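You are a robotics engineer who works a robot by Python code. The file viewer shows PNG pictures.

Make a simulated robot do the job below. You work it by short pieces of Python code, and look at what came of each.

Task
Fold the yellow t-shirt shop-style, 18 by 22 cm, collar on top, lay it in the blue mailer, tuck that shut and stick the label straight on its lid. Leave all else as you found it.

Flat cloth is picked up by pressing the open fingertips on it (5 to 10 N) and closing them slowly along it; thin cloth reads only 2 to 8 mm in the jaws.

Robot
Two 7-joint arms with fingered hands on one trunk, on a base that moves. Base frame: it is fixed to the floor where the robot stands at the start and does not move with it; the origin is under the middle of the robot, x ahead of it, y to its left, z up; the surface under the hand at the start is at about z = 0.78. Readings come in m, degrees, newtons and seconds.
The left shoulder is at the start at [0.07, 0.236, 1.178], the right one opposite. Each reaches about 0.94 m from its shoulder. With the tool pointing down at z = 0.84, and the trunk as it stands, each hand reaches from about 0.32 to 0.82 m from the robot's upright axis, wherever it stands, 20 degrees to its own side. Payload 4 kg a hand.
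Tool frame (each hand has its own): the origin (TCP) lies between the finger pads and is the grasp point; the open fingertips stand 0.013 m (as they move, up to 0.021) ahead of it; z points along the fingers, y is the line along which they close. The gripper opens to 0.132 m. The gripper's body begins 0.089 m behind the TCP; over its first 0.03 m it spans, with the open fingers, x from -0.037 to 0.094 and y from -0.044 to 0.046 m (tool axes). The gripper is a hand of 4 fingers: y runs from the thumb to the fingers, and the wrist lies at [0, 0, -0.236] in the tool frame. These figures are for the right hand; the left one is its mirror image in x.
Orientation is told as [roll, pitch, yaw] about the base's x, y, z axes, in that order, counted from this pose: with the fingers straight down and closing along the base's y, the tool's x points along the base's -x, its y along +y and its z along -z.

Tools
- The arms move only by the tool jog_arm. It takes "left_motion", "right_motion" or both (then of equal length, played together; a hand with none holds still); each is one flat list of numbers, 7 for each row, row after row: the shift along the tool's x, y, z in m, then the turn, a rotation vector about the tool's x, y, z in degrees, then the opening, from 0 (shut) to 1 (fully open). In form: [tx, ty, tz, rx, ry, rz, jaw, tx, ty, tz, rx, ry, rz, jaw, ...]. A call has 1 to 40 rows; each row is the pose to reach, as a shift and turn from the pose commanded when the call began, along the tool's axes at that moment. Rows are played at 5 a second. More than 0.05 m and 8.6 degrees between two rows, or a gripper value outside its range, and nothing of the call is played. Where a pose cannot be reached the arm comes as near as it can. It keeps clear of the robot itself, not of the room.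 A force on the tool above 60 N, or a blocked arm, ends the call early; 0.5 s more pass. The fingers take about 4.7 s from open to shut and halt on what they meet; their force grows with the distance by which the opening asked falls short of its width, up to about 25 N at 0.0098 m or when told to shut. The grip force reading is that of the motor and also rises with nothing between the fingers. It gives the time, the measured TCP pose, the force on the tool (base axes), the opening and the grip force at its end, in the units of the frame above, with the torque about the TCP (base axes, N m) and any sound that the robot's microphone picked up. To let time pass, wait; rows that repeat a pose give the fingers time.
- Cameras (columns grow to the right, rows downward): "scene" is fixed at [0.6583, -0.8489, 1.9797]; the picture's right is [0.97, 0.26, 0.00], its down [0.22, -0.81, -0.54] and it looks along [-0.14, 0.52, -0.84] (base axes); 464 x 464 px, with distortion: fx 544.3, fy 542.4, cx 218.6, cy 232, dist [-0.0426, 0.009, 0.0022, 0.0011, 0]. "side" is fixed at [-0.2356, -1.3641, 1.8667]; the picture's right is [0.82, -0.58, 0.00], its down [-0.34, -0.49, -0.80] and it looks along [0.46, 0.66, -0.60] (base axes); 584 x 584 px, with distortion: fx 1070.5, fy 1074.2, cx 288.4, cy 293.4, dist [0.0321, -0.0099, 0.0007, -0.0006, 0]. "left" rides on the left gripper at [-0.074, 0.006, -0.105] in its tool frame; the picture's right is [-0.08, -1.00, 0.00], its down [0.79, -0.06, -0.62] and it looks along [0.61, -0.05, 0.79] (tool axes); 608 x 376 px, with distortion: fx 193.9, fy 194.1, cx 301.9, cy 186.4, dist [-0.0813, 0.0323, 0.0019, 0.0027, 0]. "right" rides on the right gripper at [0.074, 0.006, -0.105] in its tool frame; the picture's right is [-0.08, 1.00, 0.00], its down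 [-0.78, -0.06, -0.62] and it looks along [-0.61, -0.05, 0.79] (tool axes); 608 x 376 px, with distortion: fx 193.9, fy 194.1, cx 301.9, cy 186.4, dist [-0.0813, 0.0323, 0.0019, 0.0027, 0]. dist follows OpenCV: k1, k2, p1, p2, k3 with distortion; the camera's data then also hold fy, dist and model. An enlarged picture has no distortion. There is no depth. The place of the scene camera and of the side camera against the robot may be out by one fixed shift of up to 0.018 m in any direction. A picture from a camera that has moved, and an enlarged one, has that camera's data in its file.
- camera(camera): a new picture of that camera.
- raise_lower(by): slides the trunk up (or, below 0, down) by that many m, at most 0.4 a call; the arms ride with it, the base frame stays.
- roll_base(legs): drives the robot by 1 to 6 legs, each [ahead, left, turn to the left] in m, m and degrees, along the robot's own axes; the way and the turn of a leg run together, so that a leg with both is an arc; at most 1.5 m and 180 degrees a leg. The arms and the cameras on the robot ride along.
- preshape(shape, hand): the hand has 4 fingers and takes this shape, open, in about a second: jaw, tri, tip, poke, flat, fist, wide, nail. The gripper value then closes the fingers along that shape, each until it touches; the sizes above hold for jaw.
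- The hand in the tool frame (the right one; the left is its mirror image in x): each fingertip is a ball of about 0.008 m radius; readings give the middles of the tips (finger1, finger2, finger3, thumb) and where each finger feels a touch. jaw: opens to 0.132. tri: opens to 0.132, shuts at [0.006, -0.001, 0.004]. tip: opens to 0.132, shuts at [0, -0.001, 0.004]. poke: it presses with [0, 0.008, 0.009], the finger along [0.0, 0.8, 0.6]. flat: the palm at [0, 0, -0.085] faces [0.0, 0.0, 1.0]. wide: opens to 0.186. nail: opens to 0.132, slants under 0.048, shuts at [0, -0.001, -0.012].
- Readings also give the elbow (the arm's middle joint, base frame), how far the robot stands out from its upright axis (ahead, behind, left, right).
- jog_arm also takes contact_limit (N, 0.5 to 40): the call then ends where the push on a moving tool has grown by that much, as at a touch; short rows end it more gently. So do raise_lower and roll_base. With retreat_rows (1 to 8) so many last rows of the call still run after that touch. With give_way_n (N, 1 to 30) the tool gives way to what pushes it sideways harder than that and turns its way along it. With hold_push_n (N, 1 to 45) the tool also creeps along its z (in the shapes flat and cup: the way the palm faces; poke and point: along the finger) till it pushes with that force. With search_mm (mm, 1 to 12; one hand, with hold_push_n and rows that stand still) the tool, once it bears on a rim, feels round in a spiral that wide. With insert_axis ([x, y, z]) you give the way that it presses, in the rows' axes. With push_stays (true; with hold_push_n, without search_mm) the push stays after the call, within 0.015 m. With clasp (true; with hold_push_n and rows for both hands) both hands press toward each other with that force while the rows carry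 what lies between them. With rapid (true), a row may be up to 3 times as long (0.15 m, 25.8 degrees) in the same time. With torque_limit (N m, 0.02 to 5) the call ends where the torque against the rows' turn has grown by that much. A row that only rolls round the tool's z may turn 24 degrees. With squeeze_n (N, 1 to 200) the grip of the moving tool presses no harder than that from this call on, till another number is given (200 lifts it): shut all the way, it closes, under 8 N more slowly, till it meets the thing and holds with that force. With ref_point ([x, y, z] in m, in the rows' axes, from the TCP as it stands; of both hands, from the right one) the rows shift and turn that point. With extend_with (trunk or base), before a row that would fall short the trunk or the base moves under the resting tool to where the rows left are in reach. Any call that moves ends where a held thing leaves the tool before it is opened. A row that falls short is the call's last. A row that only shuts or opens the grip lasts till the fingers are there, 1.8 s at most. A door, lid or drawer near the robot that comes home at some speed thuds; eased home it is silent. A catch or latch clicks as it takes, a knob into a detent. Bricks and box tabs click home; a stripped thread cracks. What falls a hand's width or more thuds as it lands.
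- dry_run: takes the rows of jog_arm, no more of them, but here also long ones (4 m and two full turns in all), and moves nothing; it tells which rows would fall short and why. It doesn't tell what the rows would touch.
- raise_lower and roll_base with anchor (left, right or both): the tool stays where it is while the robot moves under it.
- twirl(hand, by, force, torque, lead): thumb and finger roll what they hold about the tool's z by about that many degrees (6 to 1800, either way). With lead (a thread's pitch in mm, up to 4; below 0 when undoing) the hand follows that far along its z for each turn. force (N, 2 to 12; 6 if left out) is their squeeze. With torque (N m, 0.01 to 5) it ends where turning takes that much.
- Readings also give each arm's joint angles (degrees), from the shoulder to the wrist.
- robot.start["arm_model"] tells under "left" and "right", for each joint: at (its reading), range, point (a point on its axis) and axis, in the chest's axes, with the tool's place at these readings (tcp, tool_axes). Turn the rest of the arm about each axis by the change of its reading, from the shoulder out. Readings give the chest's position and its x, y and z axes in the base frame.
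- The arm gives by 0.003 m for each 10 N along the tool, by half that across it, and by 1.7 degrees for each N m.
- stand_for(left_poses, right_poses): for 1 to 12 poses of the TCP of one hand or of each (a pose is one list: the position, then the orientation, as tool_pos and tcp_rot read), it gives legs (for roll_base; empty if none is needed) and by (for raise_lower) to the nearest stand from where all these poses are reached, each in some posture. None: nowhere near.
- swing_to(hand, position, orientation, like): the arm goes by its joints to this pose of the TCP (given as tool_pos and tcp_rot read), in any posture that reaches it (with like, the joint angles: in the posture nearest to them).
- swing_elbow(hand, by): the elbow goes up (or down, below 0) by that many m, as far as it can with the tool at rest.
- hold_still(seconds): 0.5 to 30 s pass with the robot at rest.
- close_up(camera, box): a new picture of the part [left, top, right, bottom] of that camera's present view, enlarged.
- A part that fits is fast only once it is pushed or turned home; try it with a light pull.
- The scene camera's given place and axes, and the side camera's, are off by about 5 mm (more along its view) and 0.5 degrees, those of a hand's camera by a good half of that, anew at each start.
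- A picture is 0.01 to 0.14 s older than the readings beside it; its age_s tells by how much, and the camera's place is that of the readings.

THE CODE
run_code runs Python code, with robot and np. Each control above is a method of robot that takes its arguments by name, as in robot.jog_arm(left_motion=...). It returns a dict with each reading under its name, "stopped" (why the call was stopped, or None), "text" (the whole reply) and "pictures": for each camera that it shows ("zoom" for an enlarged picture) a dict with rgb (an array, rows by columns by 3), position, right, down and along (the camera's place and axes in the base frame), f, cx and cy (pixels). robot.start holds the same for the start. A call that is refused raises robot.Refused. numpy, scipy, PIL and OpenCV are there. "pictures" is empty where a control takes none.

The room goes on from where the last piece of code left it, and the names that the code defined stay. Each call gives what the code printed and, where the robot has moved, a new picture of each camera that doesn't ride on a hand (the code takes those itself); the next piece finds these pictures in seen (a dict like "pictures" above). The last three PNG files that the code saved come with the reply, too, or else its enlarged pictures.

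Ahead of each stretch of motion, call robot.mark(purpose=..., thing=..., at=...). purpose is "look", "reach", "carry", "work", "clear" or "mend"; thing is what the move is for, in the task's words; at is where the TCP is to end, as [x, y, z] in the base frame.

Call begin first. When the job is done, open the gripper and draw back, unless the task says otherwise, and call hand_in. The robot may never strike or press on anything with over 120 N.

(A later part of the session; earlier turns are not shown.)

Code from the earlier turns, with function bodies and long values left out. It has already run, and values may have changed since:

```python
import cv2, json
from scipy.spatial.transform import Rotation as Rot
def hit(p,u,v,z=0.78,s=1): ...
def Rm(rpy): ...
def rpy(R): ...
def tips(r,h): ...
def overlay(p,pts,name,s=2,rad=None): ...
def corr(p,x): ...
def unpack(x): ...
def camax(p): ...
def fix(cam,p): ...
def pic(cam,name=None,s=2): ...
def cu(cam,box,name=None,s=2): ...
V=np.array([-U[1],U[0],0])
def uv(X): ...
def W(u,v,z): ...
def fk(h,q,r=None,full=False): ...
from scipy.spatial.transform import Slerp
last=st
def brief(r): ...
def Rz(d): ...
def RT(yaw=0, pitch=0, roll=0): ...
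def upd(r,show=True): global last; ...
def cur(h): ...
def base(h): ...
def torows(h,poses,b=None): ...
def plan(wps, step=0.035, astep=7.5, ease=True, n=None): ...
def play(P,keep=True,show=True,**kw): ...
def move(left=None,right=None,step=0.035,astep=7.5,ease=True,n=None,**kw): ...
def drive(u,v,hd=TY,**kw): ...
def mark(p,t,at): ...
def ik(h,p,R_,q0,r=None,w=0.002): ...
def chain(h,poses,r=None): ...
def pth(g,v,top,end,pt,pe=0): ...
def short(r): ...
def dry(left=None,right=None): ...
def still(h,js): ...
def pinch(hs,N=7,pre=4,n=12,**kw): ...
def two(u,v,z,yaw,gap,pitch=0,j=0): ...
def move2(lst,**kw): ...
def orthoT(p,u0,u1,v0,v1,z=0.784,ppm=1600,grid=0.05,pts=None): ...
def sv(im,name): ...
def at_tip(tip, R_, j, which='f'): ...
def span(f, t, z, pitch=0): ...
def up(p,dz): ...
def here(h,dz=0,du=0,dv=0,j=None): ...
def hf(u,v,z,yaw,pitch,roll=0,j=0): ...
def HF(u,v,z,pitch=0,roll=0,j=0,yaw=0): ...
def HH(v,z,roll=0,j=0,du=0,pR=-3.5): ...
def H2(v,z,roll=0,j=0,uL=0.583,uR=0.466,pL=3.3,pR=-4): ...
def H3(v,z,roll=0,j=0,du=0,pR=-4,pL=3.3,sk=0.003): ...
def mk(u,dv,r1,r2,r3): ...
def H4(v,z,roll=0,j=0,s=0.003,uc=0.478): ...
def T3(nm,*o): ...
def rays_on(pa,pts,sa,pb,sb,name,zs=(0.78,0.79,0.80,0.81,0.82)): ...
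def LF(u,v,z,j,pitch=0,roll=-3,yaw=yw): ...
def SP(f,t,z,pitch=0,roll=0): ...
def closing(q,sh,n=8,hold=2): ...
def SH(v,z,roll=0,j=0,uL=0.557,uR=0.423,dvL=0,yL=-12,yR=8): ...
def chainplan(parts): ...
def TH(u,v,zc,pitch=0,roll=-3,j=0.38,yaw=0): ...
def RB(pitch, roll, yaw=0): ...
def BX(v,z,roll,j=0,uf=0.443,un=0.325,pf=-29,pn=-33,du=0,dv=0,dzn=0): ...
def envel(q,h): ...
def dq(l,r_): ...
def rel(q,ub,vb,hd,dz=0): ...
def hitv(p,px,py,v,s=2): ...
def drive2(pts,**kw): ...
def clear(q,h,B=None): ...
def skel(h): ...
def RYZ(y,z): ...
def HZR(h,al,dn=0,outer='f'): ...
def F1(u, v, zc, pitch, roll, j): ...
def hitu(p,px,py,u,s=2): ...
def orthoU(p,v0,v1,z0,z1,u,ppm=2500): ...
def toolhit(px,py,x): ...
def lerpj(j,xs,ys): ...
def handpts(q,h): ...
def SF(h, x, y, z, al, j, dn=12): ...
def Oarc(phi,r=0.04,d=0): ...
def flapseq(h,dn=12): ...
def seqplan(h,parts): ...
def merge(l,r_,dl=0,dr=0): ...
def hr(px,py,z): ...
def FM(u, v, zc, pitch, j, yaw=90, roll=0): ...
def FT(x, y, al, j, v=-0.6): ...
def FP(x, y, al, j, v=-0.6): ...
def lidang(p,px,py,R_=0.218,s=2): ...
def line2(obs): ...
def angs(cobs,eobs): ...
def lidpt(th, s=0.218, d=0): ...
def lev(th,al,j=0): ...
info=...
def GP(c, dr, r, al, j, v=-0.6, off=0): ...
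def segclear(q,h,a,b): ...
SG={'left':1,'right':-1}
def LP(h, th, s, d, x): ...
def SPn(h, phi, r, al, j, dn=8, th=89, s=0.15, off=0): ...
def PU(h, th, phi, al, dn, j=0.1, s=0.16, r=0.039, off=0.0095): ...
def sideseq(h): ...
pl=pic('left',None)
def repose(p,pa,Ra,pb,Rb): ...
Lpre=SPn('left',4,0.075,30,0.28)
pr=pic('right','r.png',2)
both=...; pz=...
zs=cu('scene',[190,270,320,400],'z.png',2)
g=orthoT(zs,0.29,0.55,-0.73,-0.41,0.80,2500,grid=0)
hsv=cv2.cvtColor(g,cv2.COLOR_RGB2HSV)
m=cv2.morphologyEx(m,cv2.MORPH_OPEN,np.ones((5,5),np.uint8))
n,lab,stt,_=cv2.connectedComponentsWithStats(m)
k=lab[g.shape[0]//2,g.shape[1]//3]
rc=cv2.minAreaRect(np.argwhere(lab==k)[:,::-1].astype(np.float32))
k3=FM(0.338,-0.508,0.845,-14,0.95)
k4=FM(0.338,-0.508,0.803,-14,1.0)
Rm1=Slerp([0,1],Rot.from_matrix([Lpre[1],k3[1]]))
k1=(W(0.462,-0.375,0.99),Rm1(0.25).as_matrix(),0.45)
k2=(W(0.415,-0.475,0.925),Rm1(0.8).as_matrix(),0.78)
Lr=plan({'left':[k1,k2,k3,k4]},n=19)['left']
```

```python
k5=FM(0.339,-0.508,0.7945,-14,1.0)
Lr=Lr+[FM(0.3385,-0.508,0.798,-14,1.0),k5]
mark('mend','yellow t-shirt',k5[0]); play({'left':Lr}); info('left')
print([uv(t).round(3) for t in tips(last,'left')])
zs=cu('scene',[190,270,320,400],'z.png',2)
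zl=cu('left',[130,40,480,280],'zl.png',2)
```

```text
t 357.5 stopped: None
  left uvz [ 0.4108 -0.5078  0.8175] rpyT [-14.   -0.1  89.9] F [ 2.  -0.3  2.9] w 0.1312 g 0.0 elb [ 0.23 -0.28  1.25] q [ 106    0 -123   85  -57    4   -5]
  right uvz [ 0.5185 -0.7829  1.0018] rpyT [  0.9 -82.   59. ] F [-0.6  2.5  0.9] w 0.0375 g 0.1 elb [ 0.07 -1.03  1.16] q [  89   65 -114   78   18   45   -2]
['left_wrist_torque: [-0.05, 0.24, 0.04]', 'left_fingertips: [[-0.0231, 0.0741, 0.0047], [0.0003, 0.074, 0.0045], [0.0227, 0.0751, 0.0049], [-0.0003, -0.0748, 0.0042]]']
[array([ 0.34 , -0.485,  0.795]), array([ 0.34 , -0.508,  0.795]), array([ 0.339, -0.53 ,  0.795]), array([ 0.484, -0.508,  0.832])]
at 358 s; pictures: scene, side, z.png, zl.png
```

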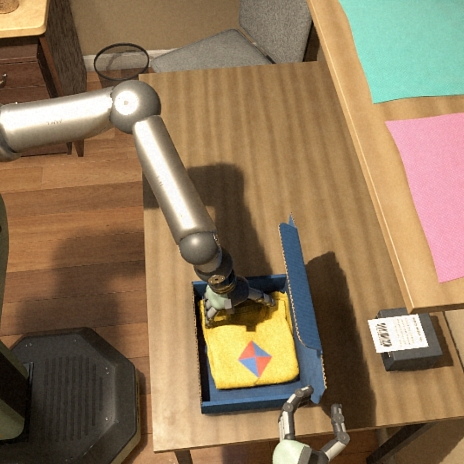

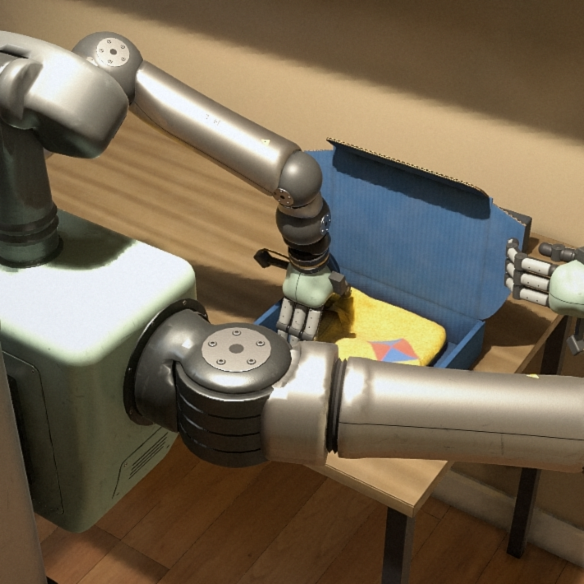

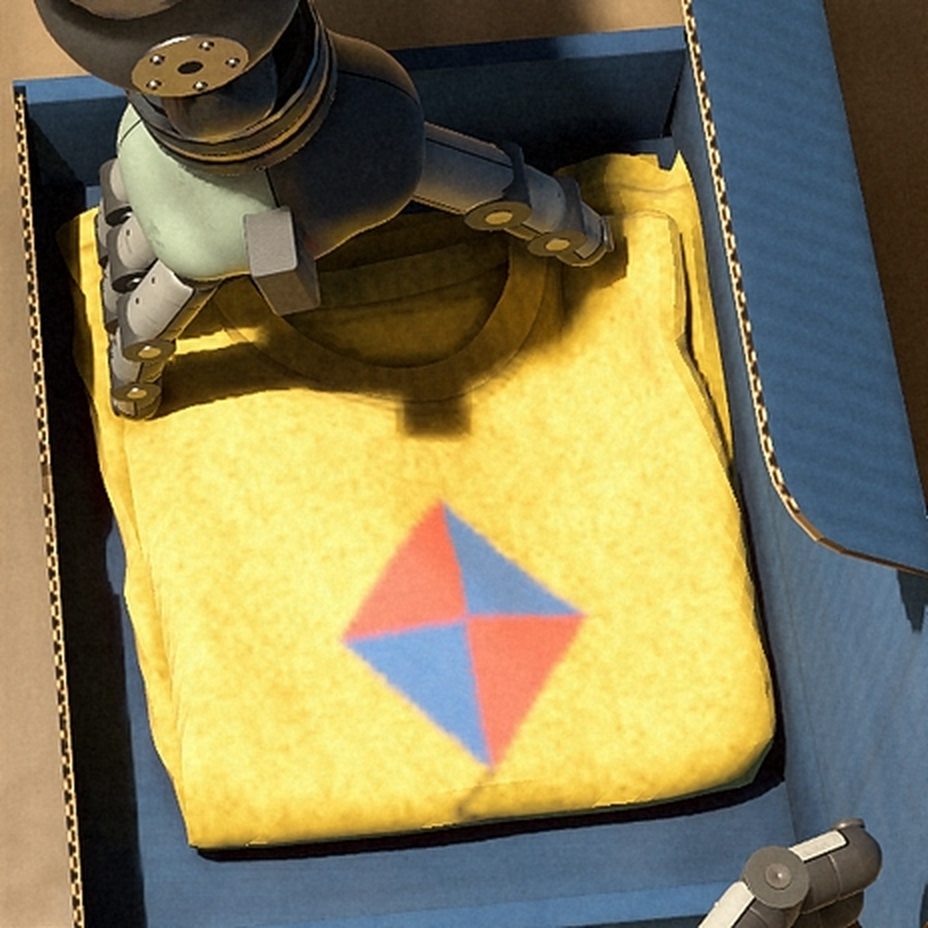

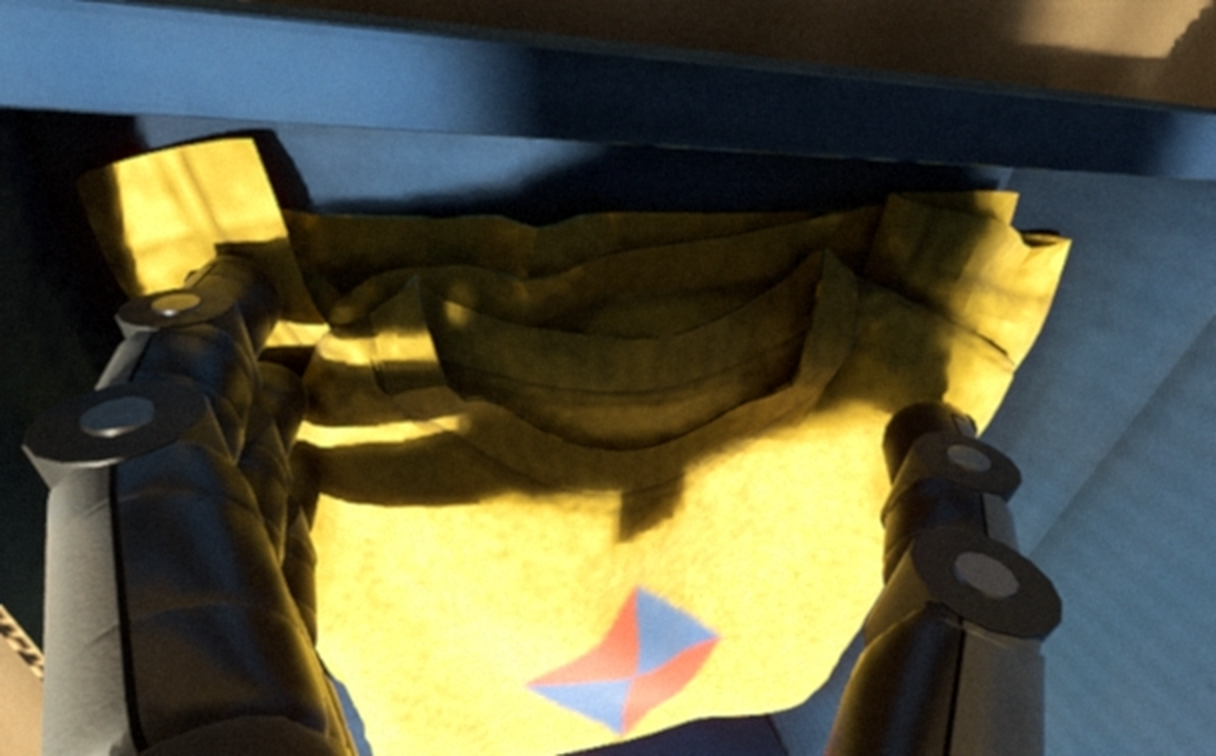

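```python
Lr=[FM(0.339+0.034*t,-0.508,0.794,-14-2*t,1.0-0.2*t) for t in(0.08,0.22,0.38,0.54,0.70,0.86,0.96,1.0)]
print([clear(q,'left')['lid'] for q in Lr],[clear(q,'left')['ff'] for q in Lr])
mark('mend','yellow t-shirt',Lr[-1][0]); play({'left':Lr}); info('left')
print([uv(t).round(3) for t in tips(last,'left')])
zs=cu('scene',[190,270,320,400],'z.png',2)
zl=cu('left',[130,40,480,280],'zl.png',2)
```

```text
[0.031, 0.03, 0.029, 0.028, 0.027, 0.025, 0.025, 0.024] [0.087, 0.085, 0.083, 0.082, 0.08, 0.078, 0.077, 0.076]
t 359.9 stopped: None
  left uvz [ 0.4304 -0.5076  0.8158] rpyT [-15.8   0.2  89.8] F [-0.4  0.   1.9] w 0.1056 g 0.1 elb [ 0.23 -0.28  1.25] q [ 105    0 -124   82  -56    3   -7]
  right uvz [ 0.5184 -0.7828  1.0018] rpyT [  0.9 -82.   59. ] F [-0.7  2.4  0.8] w 0.0375 g 0.1 elb [ 0.07 -1.03  1.16] q [  89   65 -114   78   18   45   -2]
['left_wrist_torque: [-0.11, 0.18, -0.01]', 'left_fingertips: [[-0.0224, 0.0601, 0.0056], [-0.0001, 0.0605, 0.0056], [0.0233, 0.0614, 0.006], [-0.0006, -0.0612, 0.004]]']
[array([ 0.374, -0.485,  0.794]), array([ 0.374, -0.507,  0.794]), array([ 0.373, -0.531,  0.793]), array([ 0.49 , -0.507,  0.829])]
at 360 s; pictures: scene, side, z.png, zl.png
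```

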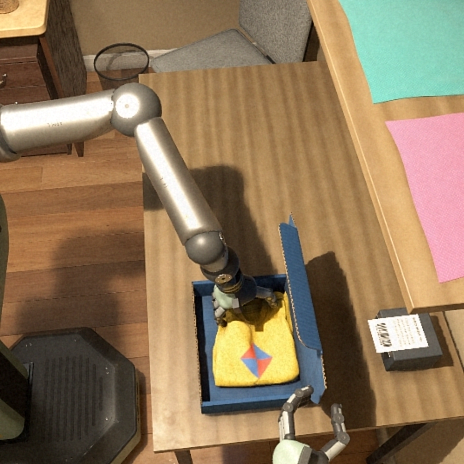

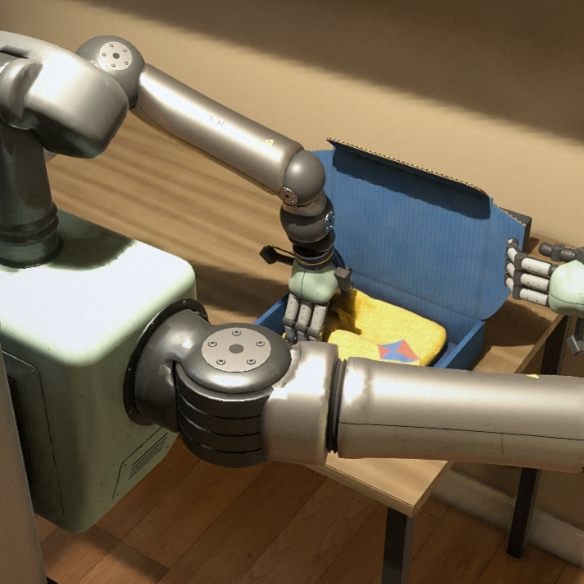

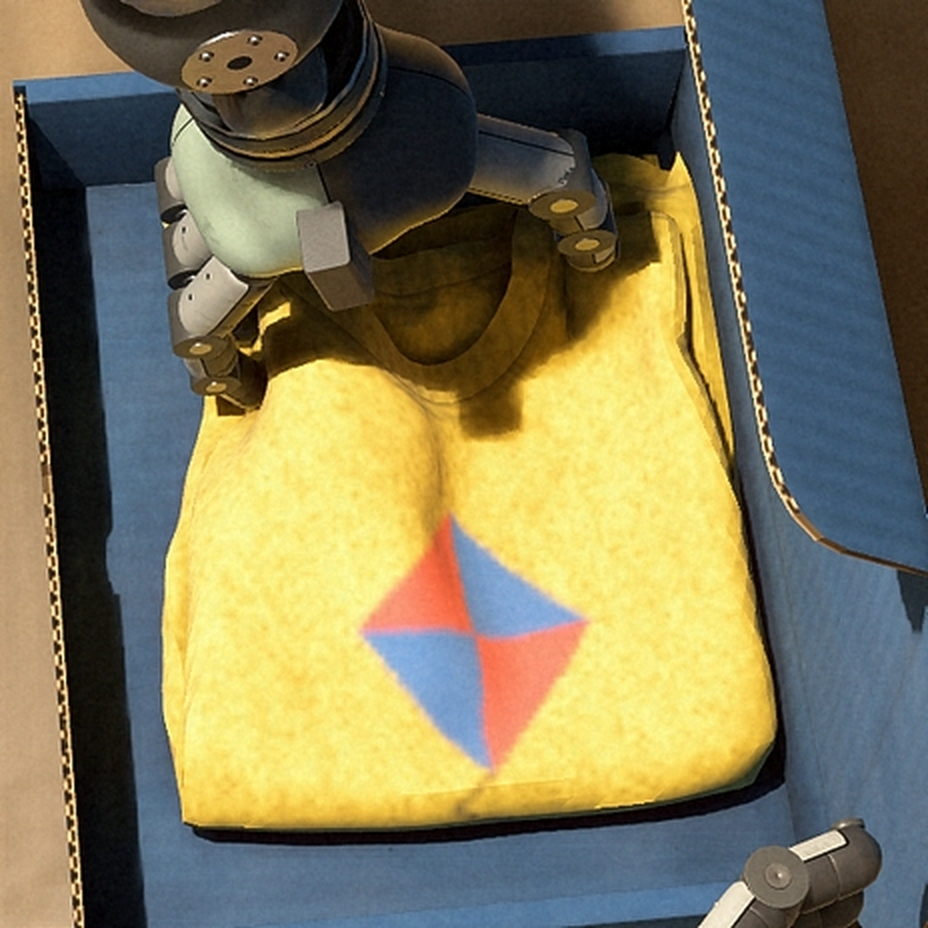

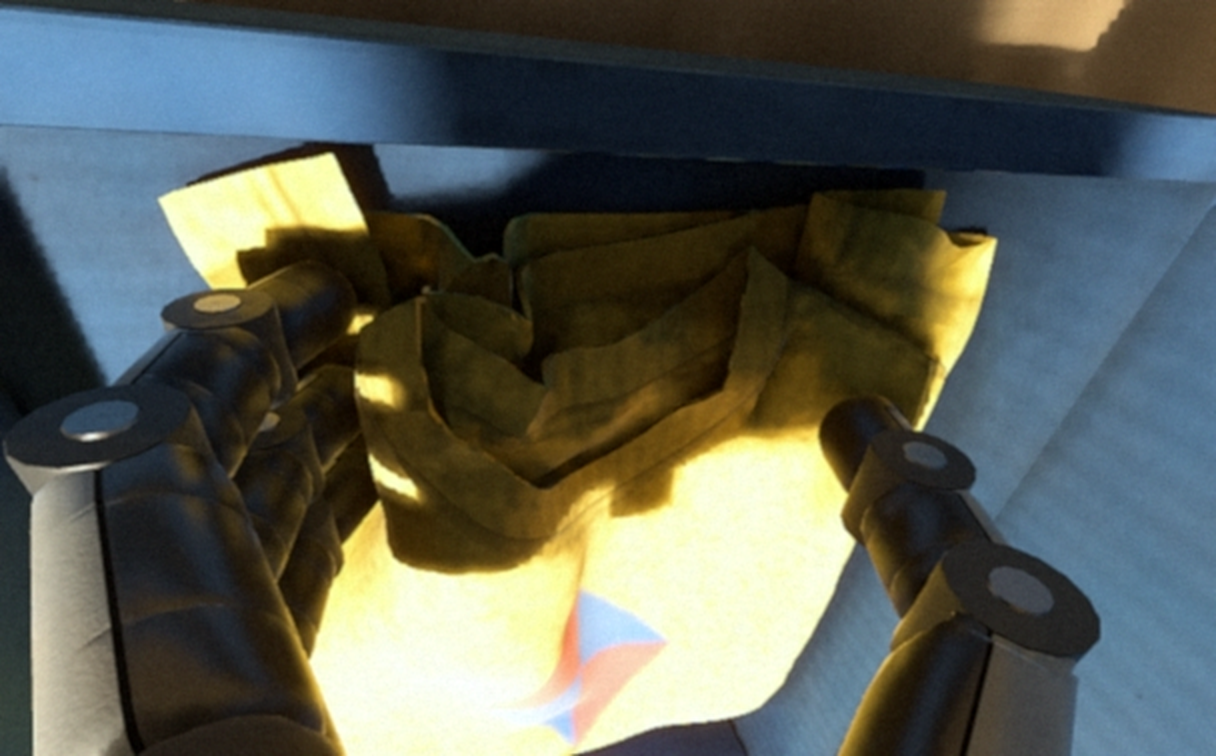

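```python
Lr=[FM(0.372,-0.508,0.799,-16,0.8),FM(0.368,-0.508,0.810,-16,0.8),FM(0.362,-0.507,0.826,-16,0.8),FM(0.358,-0.504,0.848,-16,0.78),FM(0.358,-0.498,0.870,-15,0.75),FM(0.359,-0.493,0.882,-14,0.72)]
mark('clear','yellow t-shirt',Lr[-1][0]); play({'left':Lr})
zs=cu('scene',[190,270,320,400],'z.png',2)
zl=cu('left',[130,40,480,280],'zl.png',2)
pz2=cu('side',[280,240,480,400],'z2.png',1.6)
```

```text
t 361.8 stopped: None
  left uvz [ 0.4124 -0.4925  0.8995] rpyT [-14.2  -0.   90.1] F [ 0.6 -0.2 -0.1] w 0.0969 g 0.1 elb [ 0.21 -0.25  1.31] q [ 114    5 -120   90  -61   10   -5]
  right uvz [ 0.5186 -0.7826  1.0017] rpyT [  1.  -82.   58.9] F [-0.6  2.5  1. ] w 0.0375 g 0.1 elb [ 0.07 -1.03  1.16] q [  89   65 -114   78   18   45   -2]
at 362 s; pictures: scene, side, z.png, zl.png, z2.png
```

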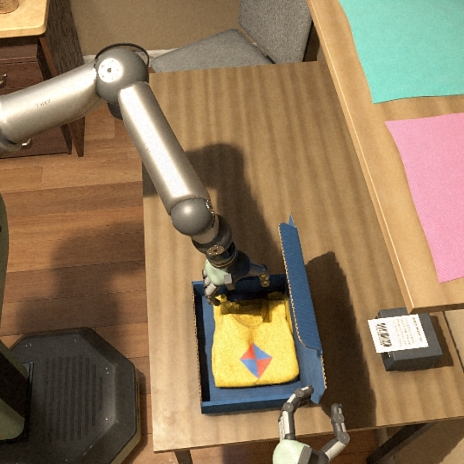

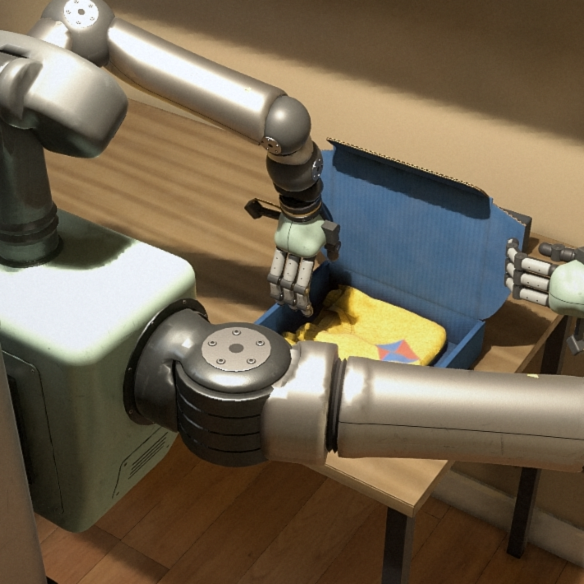

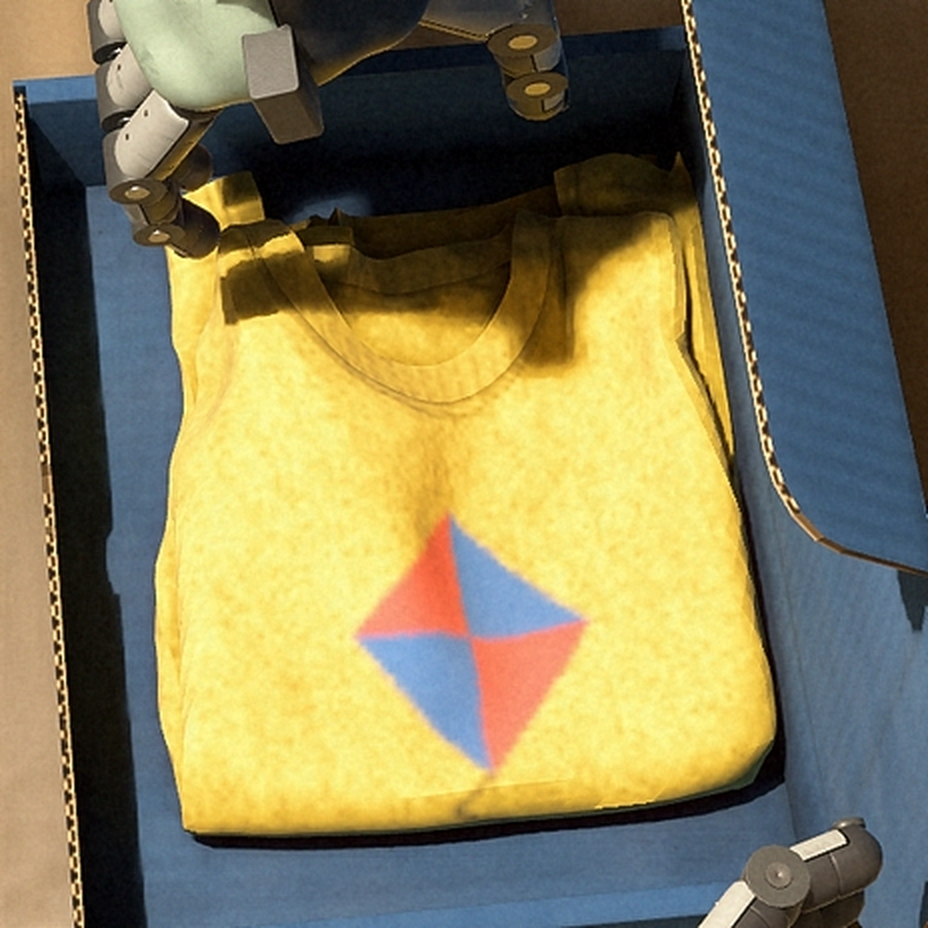

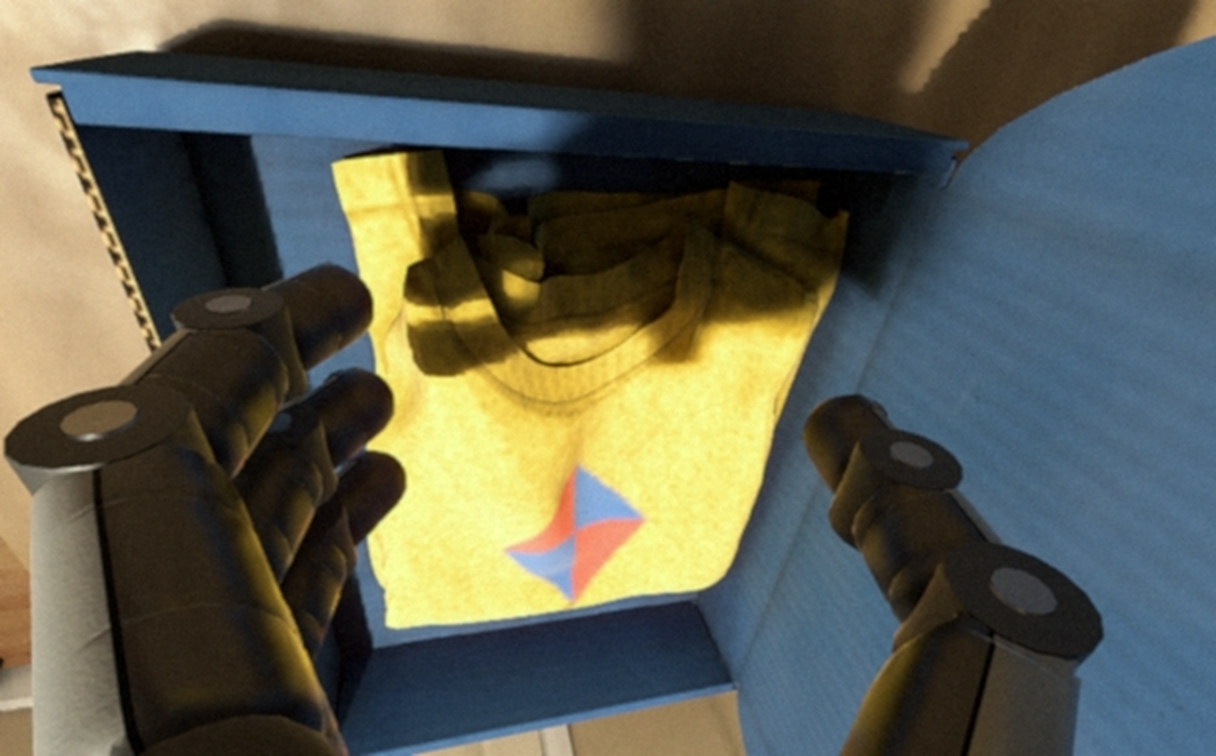

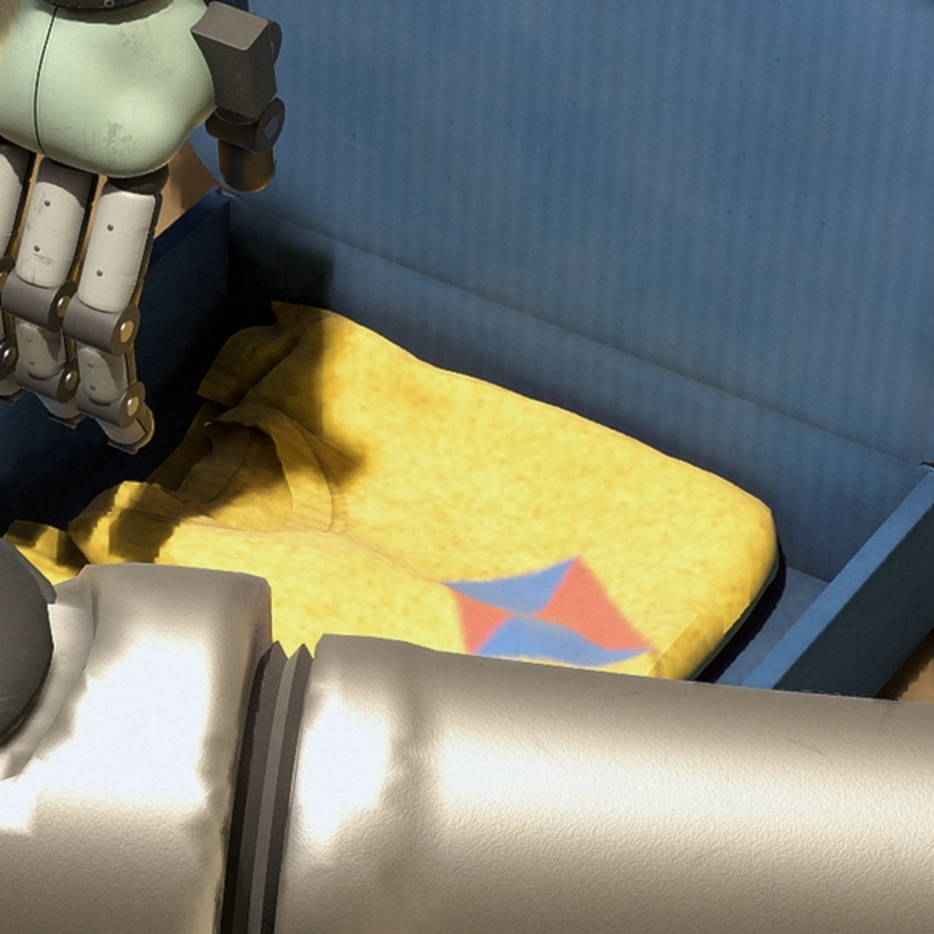

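```python
for px,py in[(168,255),(175,345),(170,470),(156,610),(163,720),(183,830)]: print(uv(hit(zs,px,py,0.795,2)))
T3('collar end near',(zs,290,224,2),(zl,460,235,2)); T3('collar end near',(zs,290,224,2),(pz2,135,482,1.6))
T3('collar front',(zs,440,402,2),(zl,556,408,2)); T3('kite',(zs,470,637,2),(pz2,535,615,1.6)); T3('far shoulder',(zs,668,213,2),(pz2,332,315,1.6))
g=orthoT(zs,0.29,0.55,-0.73,-0.41,0.805,2500,grid=0)
hsv=cv2.cvtColor(g,cv2.COLOR_RGB2HSV); m=((hsv[...,0]>15)&(hsv[...,0]<35)&(hsv[...,1]>120)&(hsv[...,2]>45)).astype(np.uint8)
m=cv2.morphologyEx(m,cv2.MORPH_OPEN,np.ones((7,7),np.uint8)); m[:, :100]=0
n,lab,stt,_=cv2.connectedComponentsWithStats(m); k=lab[g.shape[0]//2,g.shape[1]//2-50]
rc=cv2.minAreaRect(np.argwhere(lab==k)[:,::-1].astype(np.float32)); print(np.array(rc[1])/2500,rc[2])
cv2.polylines(g,[cv2.boxPoints(rc).astype(np.int32)],True,(255,0,0),1); sv(g,'o.png')
```

```text
[ 0.3582 -0.4739  0.795 ]
[ 0.3574 -0.5062  0.795 ]
[ 0.3515 -0.5491  0.795 ]
[ 0.3425 -0.5951  0.795 ]
[ 0.3412 -0.6305  0.795 ]
[ 0.3439 -0.6652  0.795 ]
collar end near [ 0.393  -0.4772  0.8173] [0.0053, 0.0053]
collar end near [ 0.3976 -0.4877  0.8328] [0.003, 0.003]
collar front [ 0.4297 -0.5442  0.814 ] [0.0093, 0.0093]
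kite [ 0.4385 -0.6194  0.8078] [0.001, 0.001]
far shoulder [ 0.5206 -0.4917  0.8266] [0.0011, 0.0011]
[0.2183 0.1899] 3.4064435958862305
at 362 s; pictures: o.png
```

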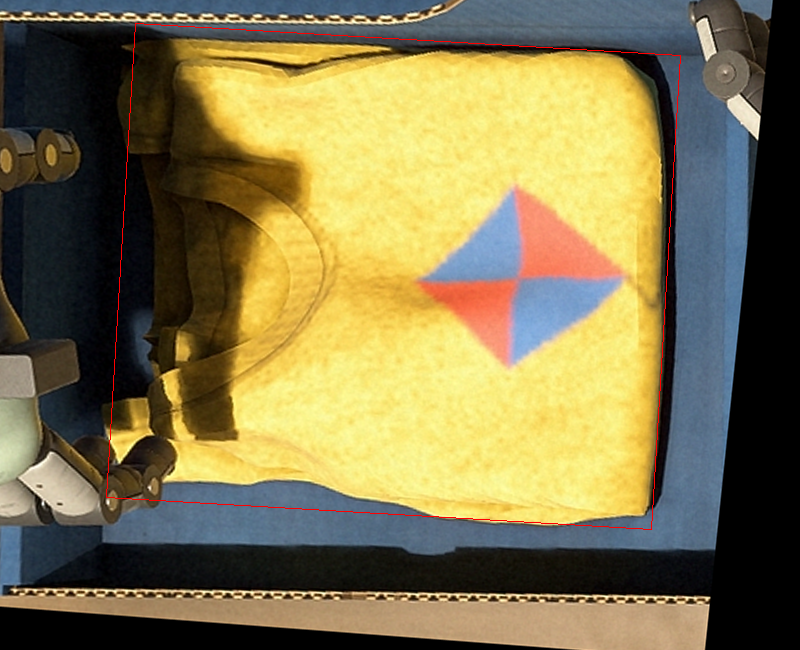

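```python
print('scene',uv(hit(pz,430,117,1.043,2)),uv(hit(pz,554,740,1.043,2)))
print('hands',uv(hit(pl,458,311,1.043,1.6)),uv(hit(pr,493,935-601.6,1.043,1.6)))
print('hands at u',hitu(pl,458,311,0.5285,1.6),hitu(pr,493,935-601.6,0.526,1.6))
Rm1=Slerp([0,1],Rot.from_matrix([base('left')[1],Lpre[1]]))
k1=(W(0.435,-0.41,0.965),Rm1(0.5).as_matrix(),0.52); k2=(W(0.485,-0.36,0.998),Rm1(0.92).as_matrix(),0.33)
Lr=plan({'left':[k1,k2,Lpre]},step=0.03,astep=8)['left']
print(len(Lr),[min(v for k,v in clear(q,'left').items()) for q in Lr]); ok=dq(Lr,None); print(ok)
if ok=='ok':
    mark('reach','blue mailer',Lpre[0]); play({'left':Lr})
    pz=cu('scene',[200,180,400,440],'z.png',2); both()
```

```text
scene [ 0.5295 -0.3946  1.043 ] [ 0.5254 -0.761   1.043 ]
hands [ 0.5323 -0.4012  1.043 ] [ 0.5307 -0.7647  1.043 ]
hands at u [ 0.5285 -0.3942  1.0379] [ 0.526  -0.7722  1.0365]
13 [0.036, 0.04, 0.048, 0.046, 0.043, 0.039, 0.036, 0.033, 0.033, 0.034, 0.032, 0.028, 0.014]
ok
t 364.9 stopped: None
  left uvz [ 0.5223 -0.3624  1.001 ] rpyT [ -0.1  81.8 119.6] F [-1.6 -3.9  1.9] w 0.0367 g 0.1 elb [0.11 0.01 1.15] q [  85   55 -106   91   10   25   -8]
  right uvz [ 0.5181 -0.782   1.0023] rpyT [  0.7 -81.9  59.2] F [-0.6  2.4  1. ] w 0.0375 g 0.1 elb [ 0.06 -1.03  1.16] q [  89   65 -114   78   18   46   -2]
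at 365 s; pictures: scene, side, z.png, h.png
```

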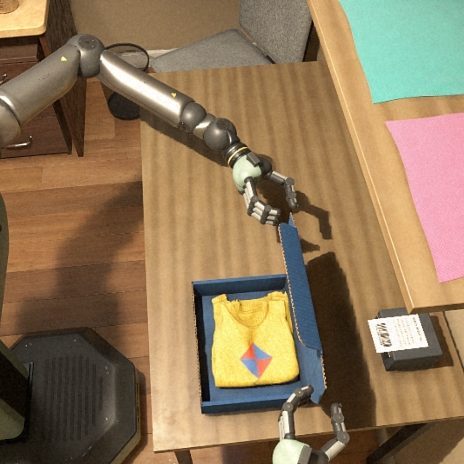

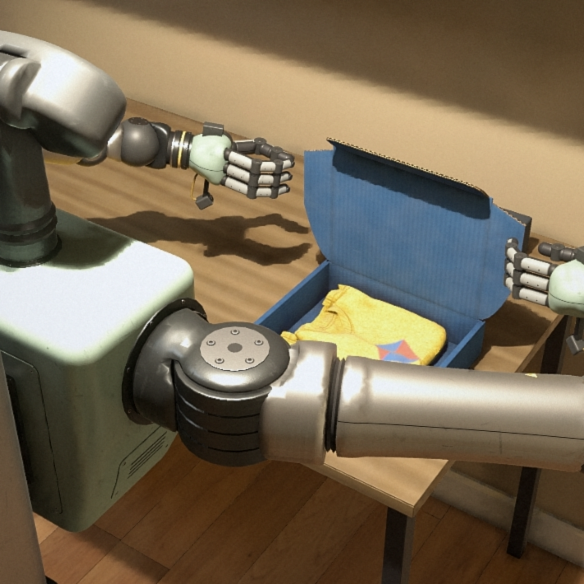

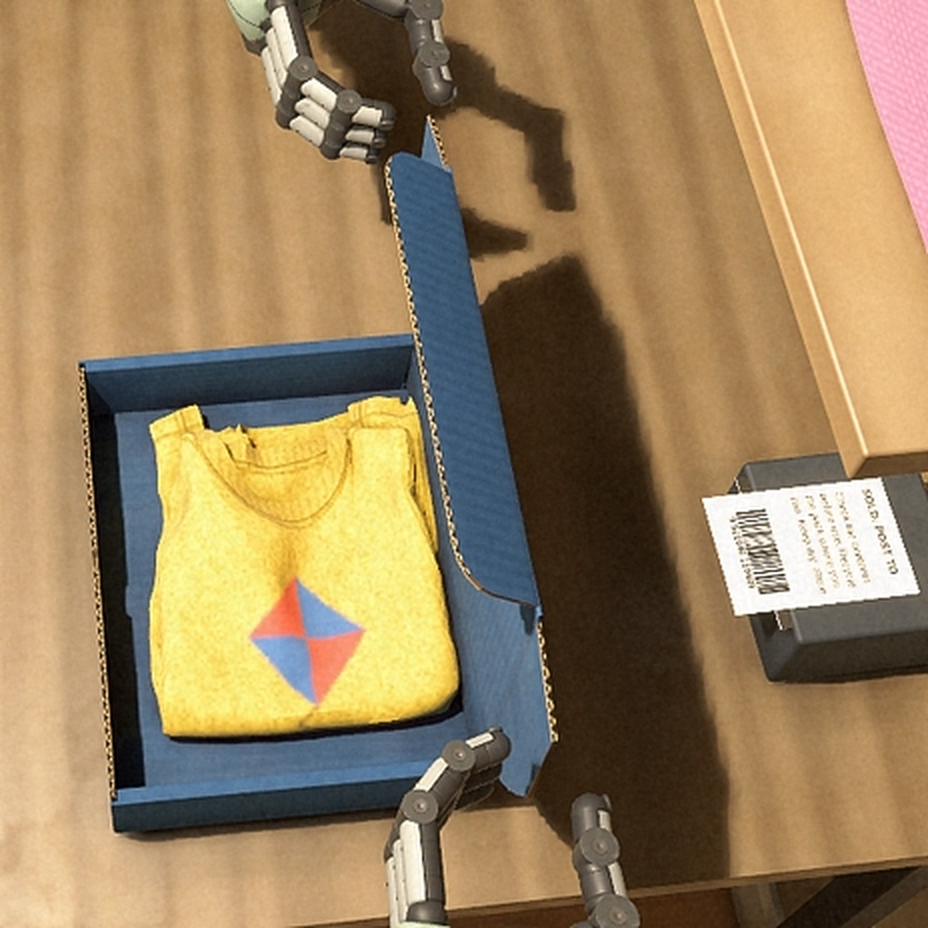

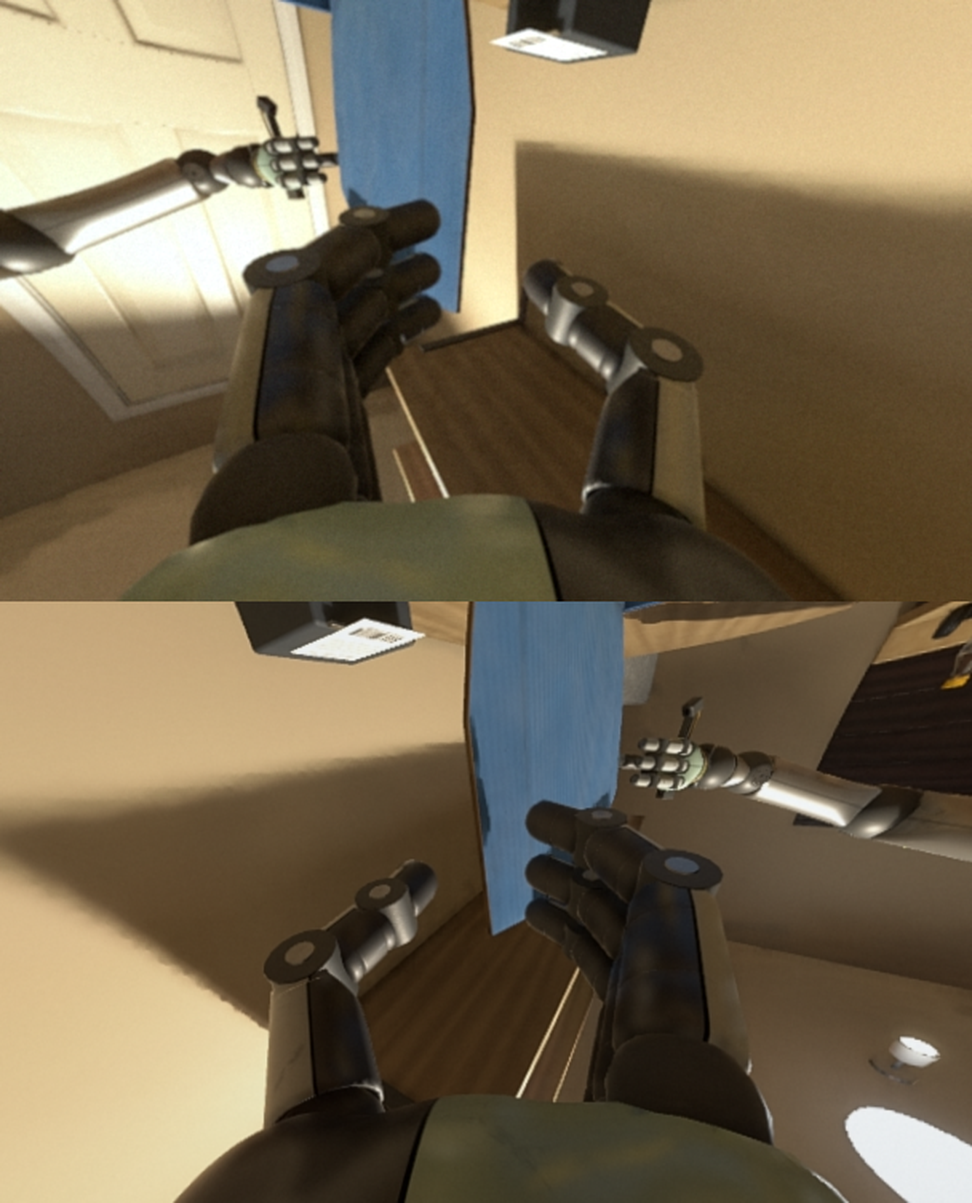

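```python
HUs={'left':0.533,'right':0.530}; CV={'left':-0.448,'right':-0.711}
rows=[(3,0.068,0.24),(2,0.058,0.20),(1,0.049,0.16),(1,0.043,0.12),(2,0.0415,0.08),(3,0.0415,0.04),(5,0.0415,0),(6,0.0415,0),(6,0.0415,0)]
P={h:[SPn(h,ph,r,30,j) for ph,r,j in rows] for h in('left','right')}
mark('reach','blue mailer',P['right'][-1][0]); play(P,squeeze_n=22)
pz=cu('scene',[200,180,400,440],'z.png',2); both(); info('left'); info('right')
```

```text
t 367.6 stopped: None
  left uvz [ 0.524  -0.4036  1.0008] rpyT [ -0.8  81.8 118.8] F [-1.3 -4.3  1.6] w 0.0084 g 22.1 elb [0.13 0.   1.14] q [  84   52 -104   92    9   20   -8]
  right uvz [ 0.5206 -0.7542  1.0022] rpyT [  0.5 -82.   59.5] F [-0.2  3.1  1.4] w 0.0078 g 21.8 elb [ 0.07 -1.02  1.16] q [  89   64 -114   81   17   42   -3]
['left_wrist_torque: [0.31, 0.18, 0.37]', 'left_fingertips: [[-0.0225, 0.0055, 0.0027], [0.0002, 0.0083, 0.004], [0.0227, 0.0098, 0.0041], [0.0, -0.0099, 0.0013]]', 'left_touch: [[-0.0228, 0.0012, 0.0045], [-0.0001, 0.0019, 0.0056], [0.0232, 0.0048, 0.007], [-0.0004, -0.0038, -0.0003]]']
['right_wrist_torque: [-0.21, -0.04, -0.17]', 'right_fingertips: [[0.022, 0.0066, 0.0029], [0.0004, 0.0093, 0.0039], [-0.0231, 0.0099, 0.0045], [-0.0004, -0.0083, 0.0006]]', 'right_touch: [[0.0227, 0.0012, 0.0068], [-0.0001, 0.0031, 0.0064], [-0.0227, 0.0052, 0.0065], [0.0, -0.0033, -0.0016]]']
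at 368 s; pictures: scene, side, z.png, h.png
```

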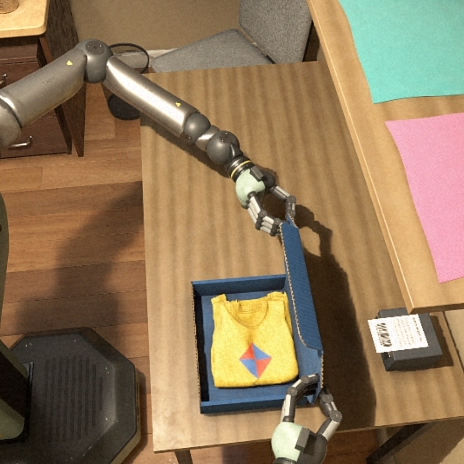

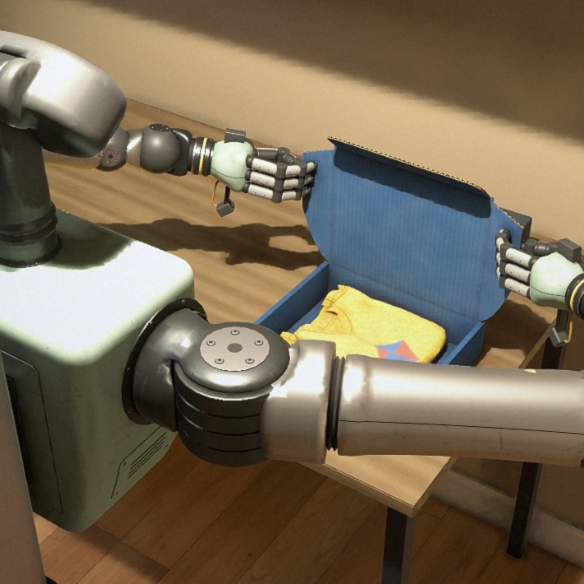

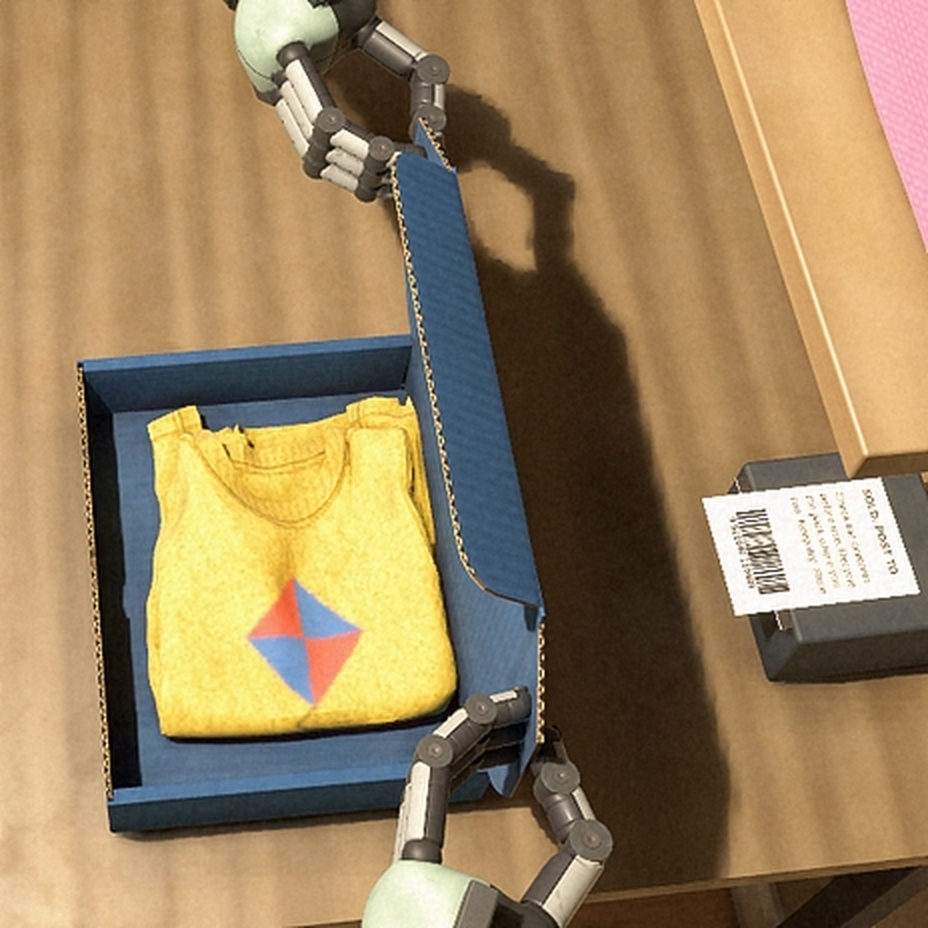

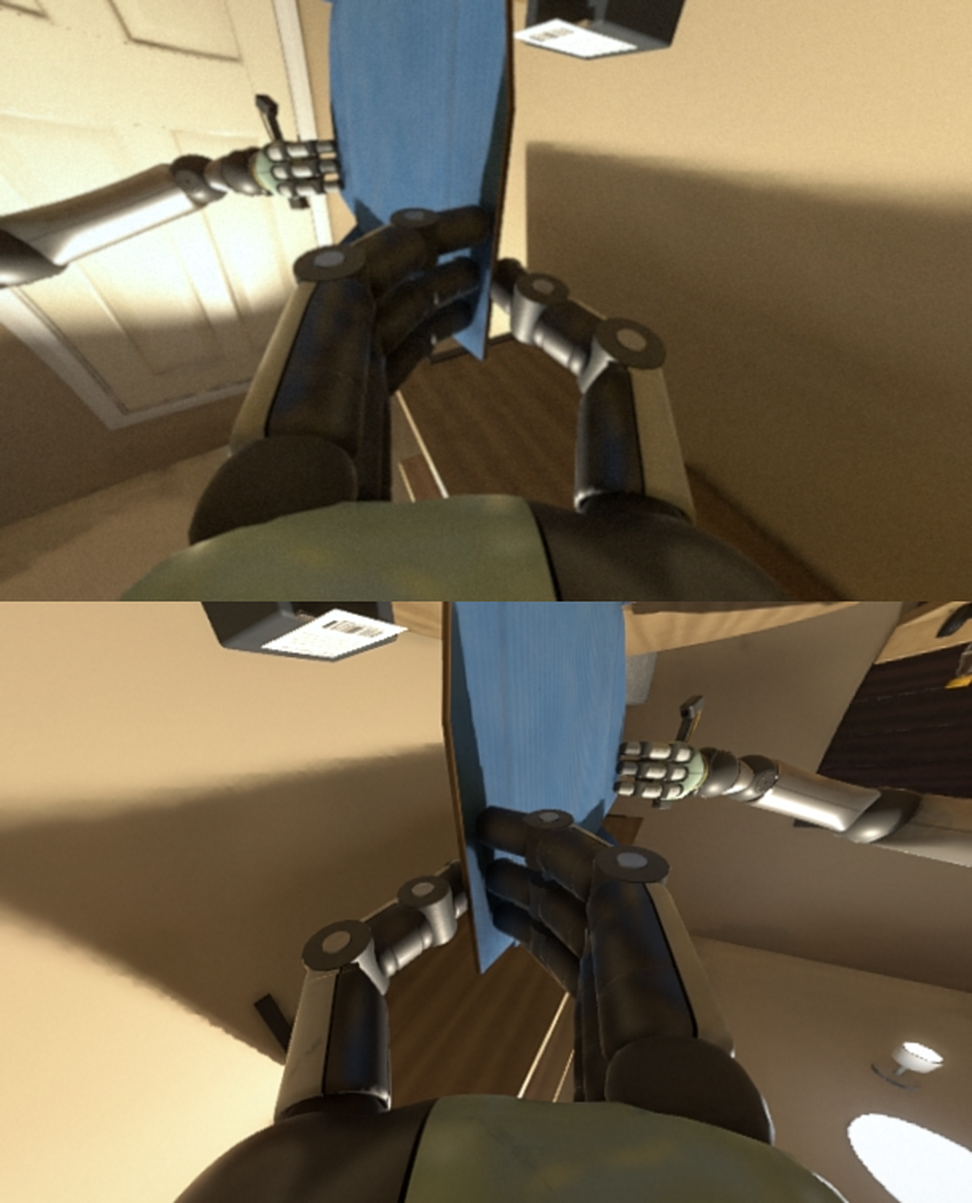

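```python
phs=[9,15,22,30,38,46,54,62,70,78,85,90,92]
als=[34,41,48,54,59,62,64,66,67,68,68,68,68]
P={}
for h in('left','right'):
    P[h]=[]
    for ph,al in zip(phs,als):
        q=SPn(h,ph,0.0415,al,0,dn=8-3*min(1,ph/50)); P[h].append((q[0]-V*SG[h]*0.0025*min(1,ph/20),q[1],0))
ok=dq(P['left'],P['right']); print(ok)
if ok=='ok':
    mark('work','blue mailer',P['right'][-1][0]); play(P)
    pz=cu('scene',[200,180,400,440],'z.png',2); both(); info('left'); info('right')
```

```text
ok
t 370.6 stopped: None
  left uvz [ 0.4858 -0.4466  0.9993] rpyT [  3.1  84.9 161.8] F [0.5 3.6 1.5] w 0.0054 g 22.6 elb [ 0.15 -0.04  1.09] q [  72   43 -103  117   36  -48  -28]
  right uvz [ 0.4816 -0.7103  1.0004] rpyT [  0.8 -84.9  20.4] F [ 0.5 -4.7  2.6] w 0.0067 g 22.0 elb [ 0.04 -1.04  1.15] q [  84   69 -116  120   30  -26  -16]
['left_wrist_torque: [-0.08, 0.25, 0.46]', 'left_fingertips: [[-0.0232, 0.0077, 0.0043], [-0.0001, 0.0065, 0.0041], [0.0227, 0.0055, 0.0037], [0.0003, -0.0078, 0.0008]]', 'left_touch: [[-0.0222, 0.0032, 0.002], [-0.0007, 0.001, 0.0019], [0.0228, 0.0006, 0.0007], [0.0002, -0.0031, 0.0049]]']
['right_wrist_torque: [-0.27, 0.41, -0.21]', 'right_fingertips: [[0.0238, 0.0078, 0.0046], [-0.0007, 0.0075, 0.0038], [-0.0229, 0.007, 0.003], [-0.0006, -0.0084, 0.0014]]', 'right_touch: [[0.0229, 0.003, 0.0018], [0.0005, 0.0018, 0.0012], [-0.0229, 0.001, 0.0007], [-0.0001, -0.0019, 0.0027]]']
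at 371 s; pictures: scene, side, z.png, h.png
```

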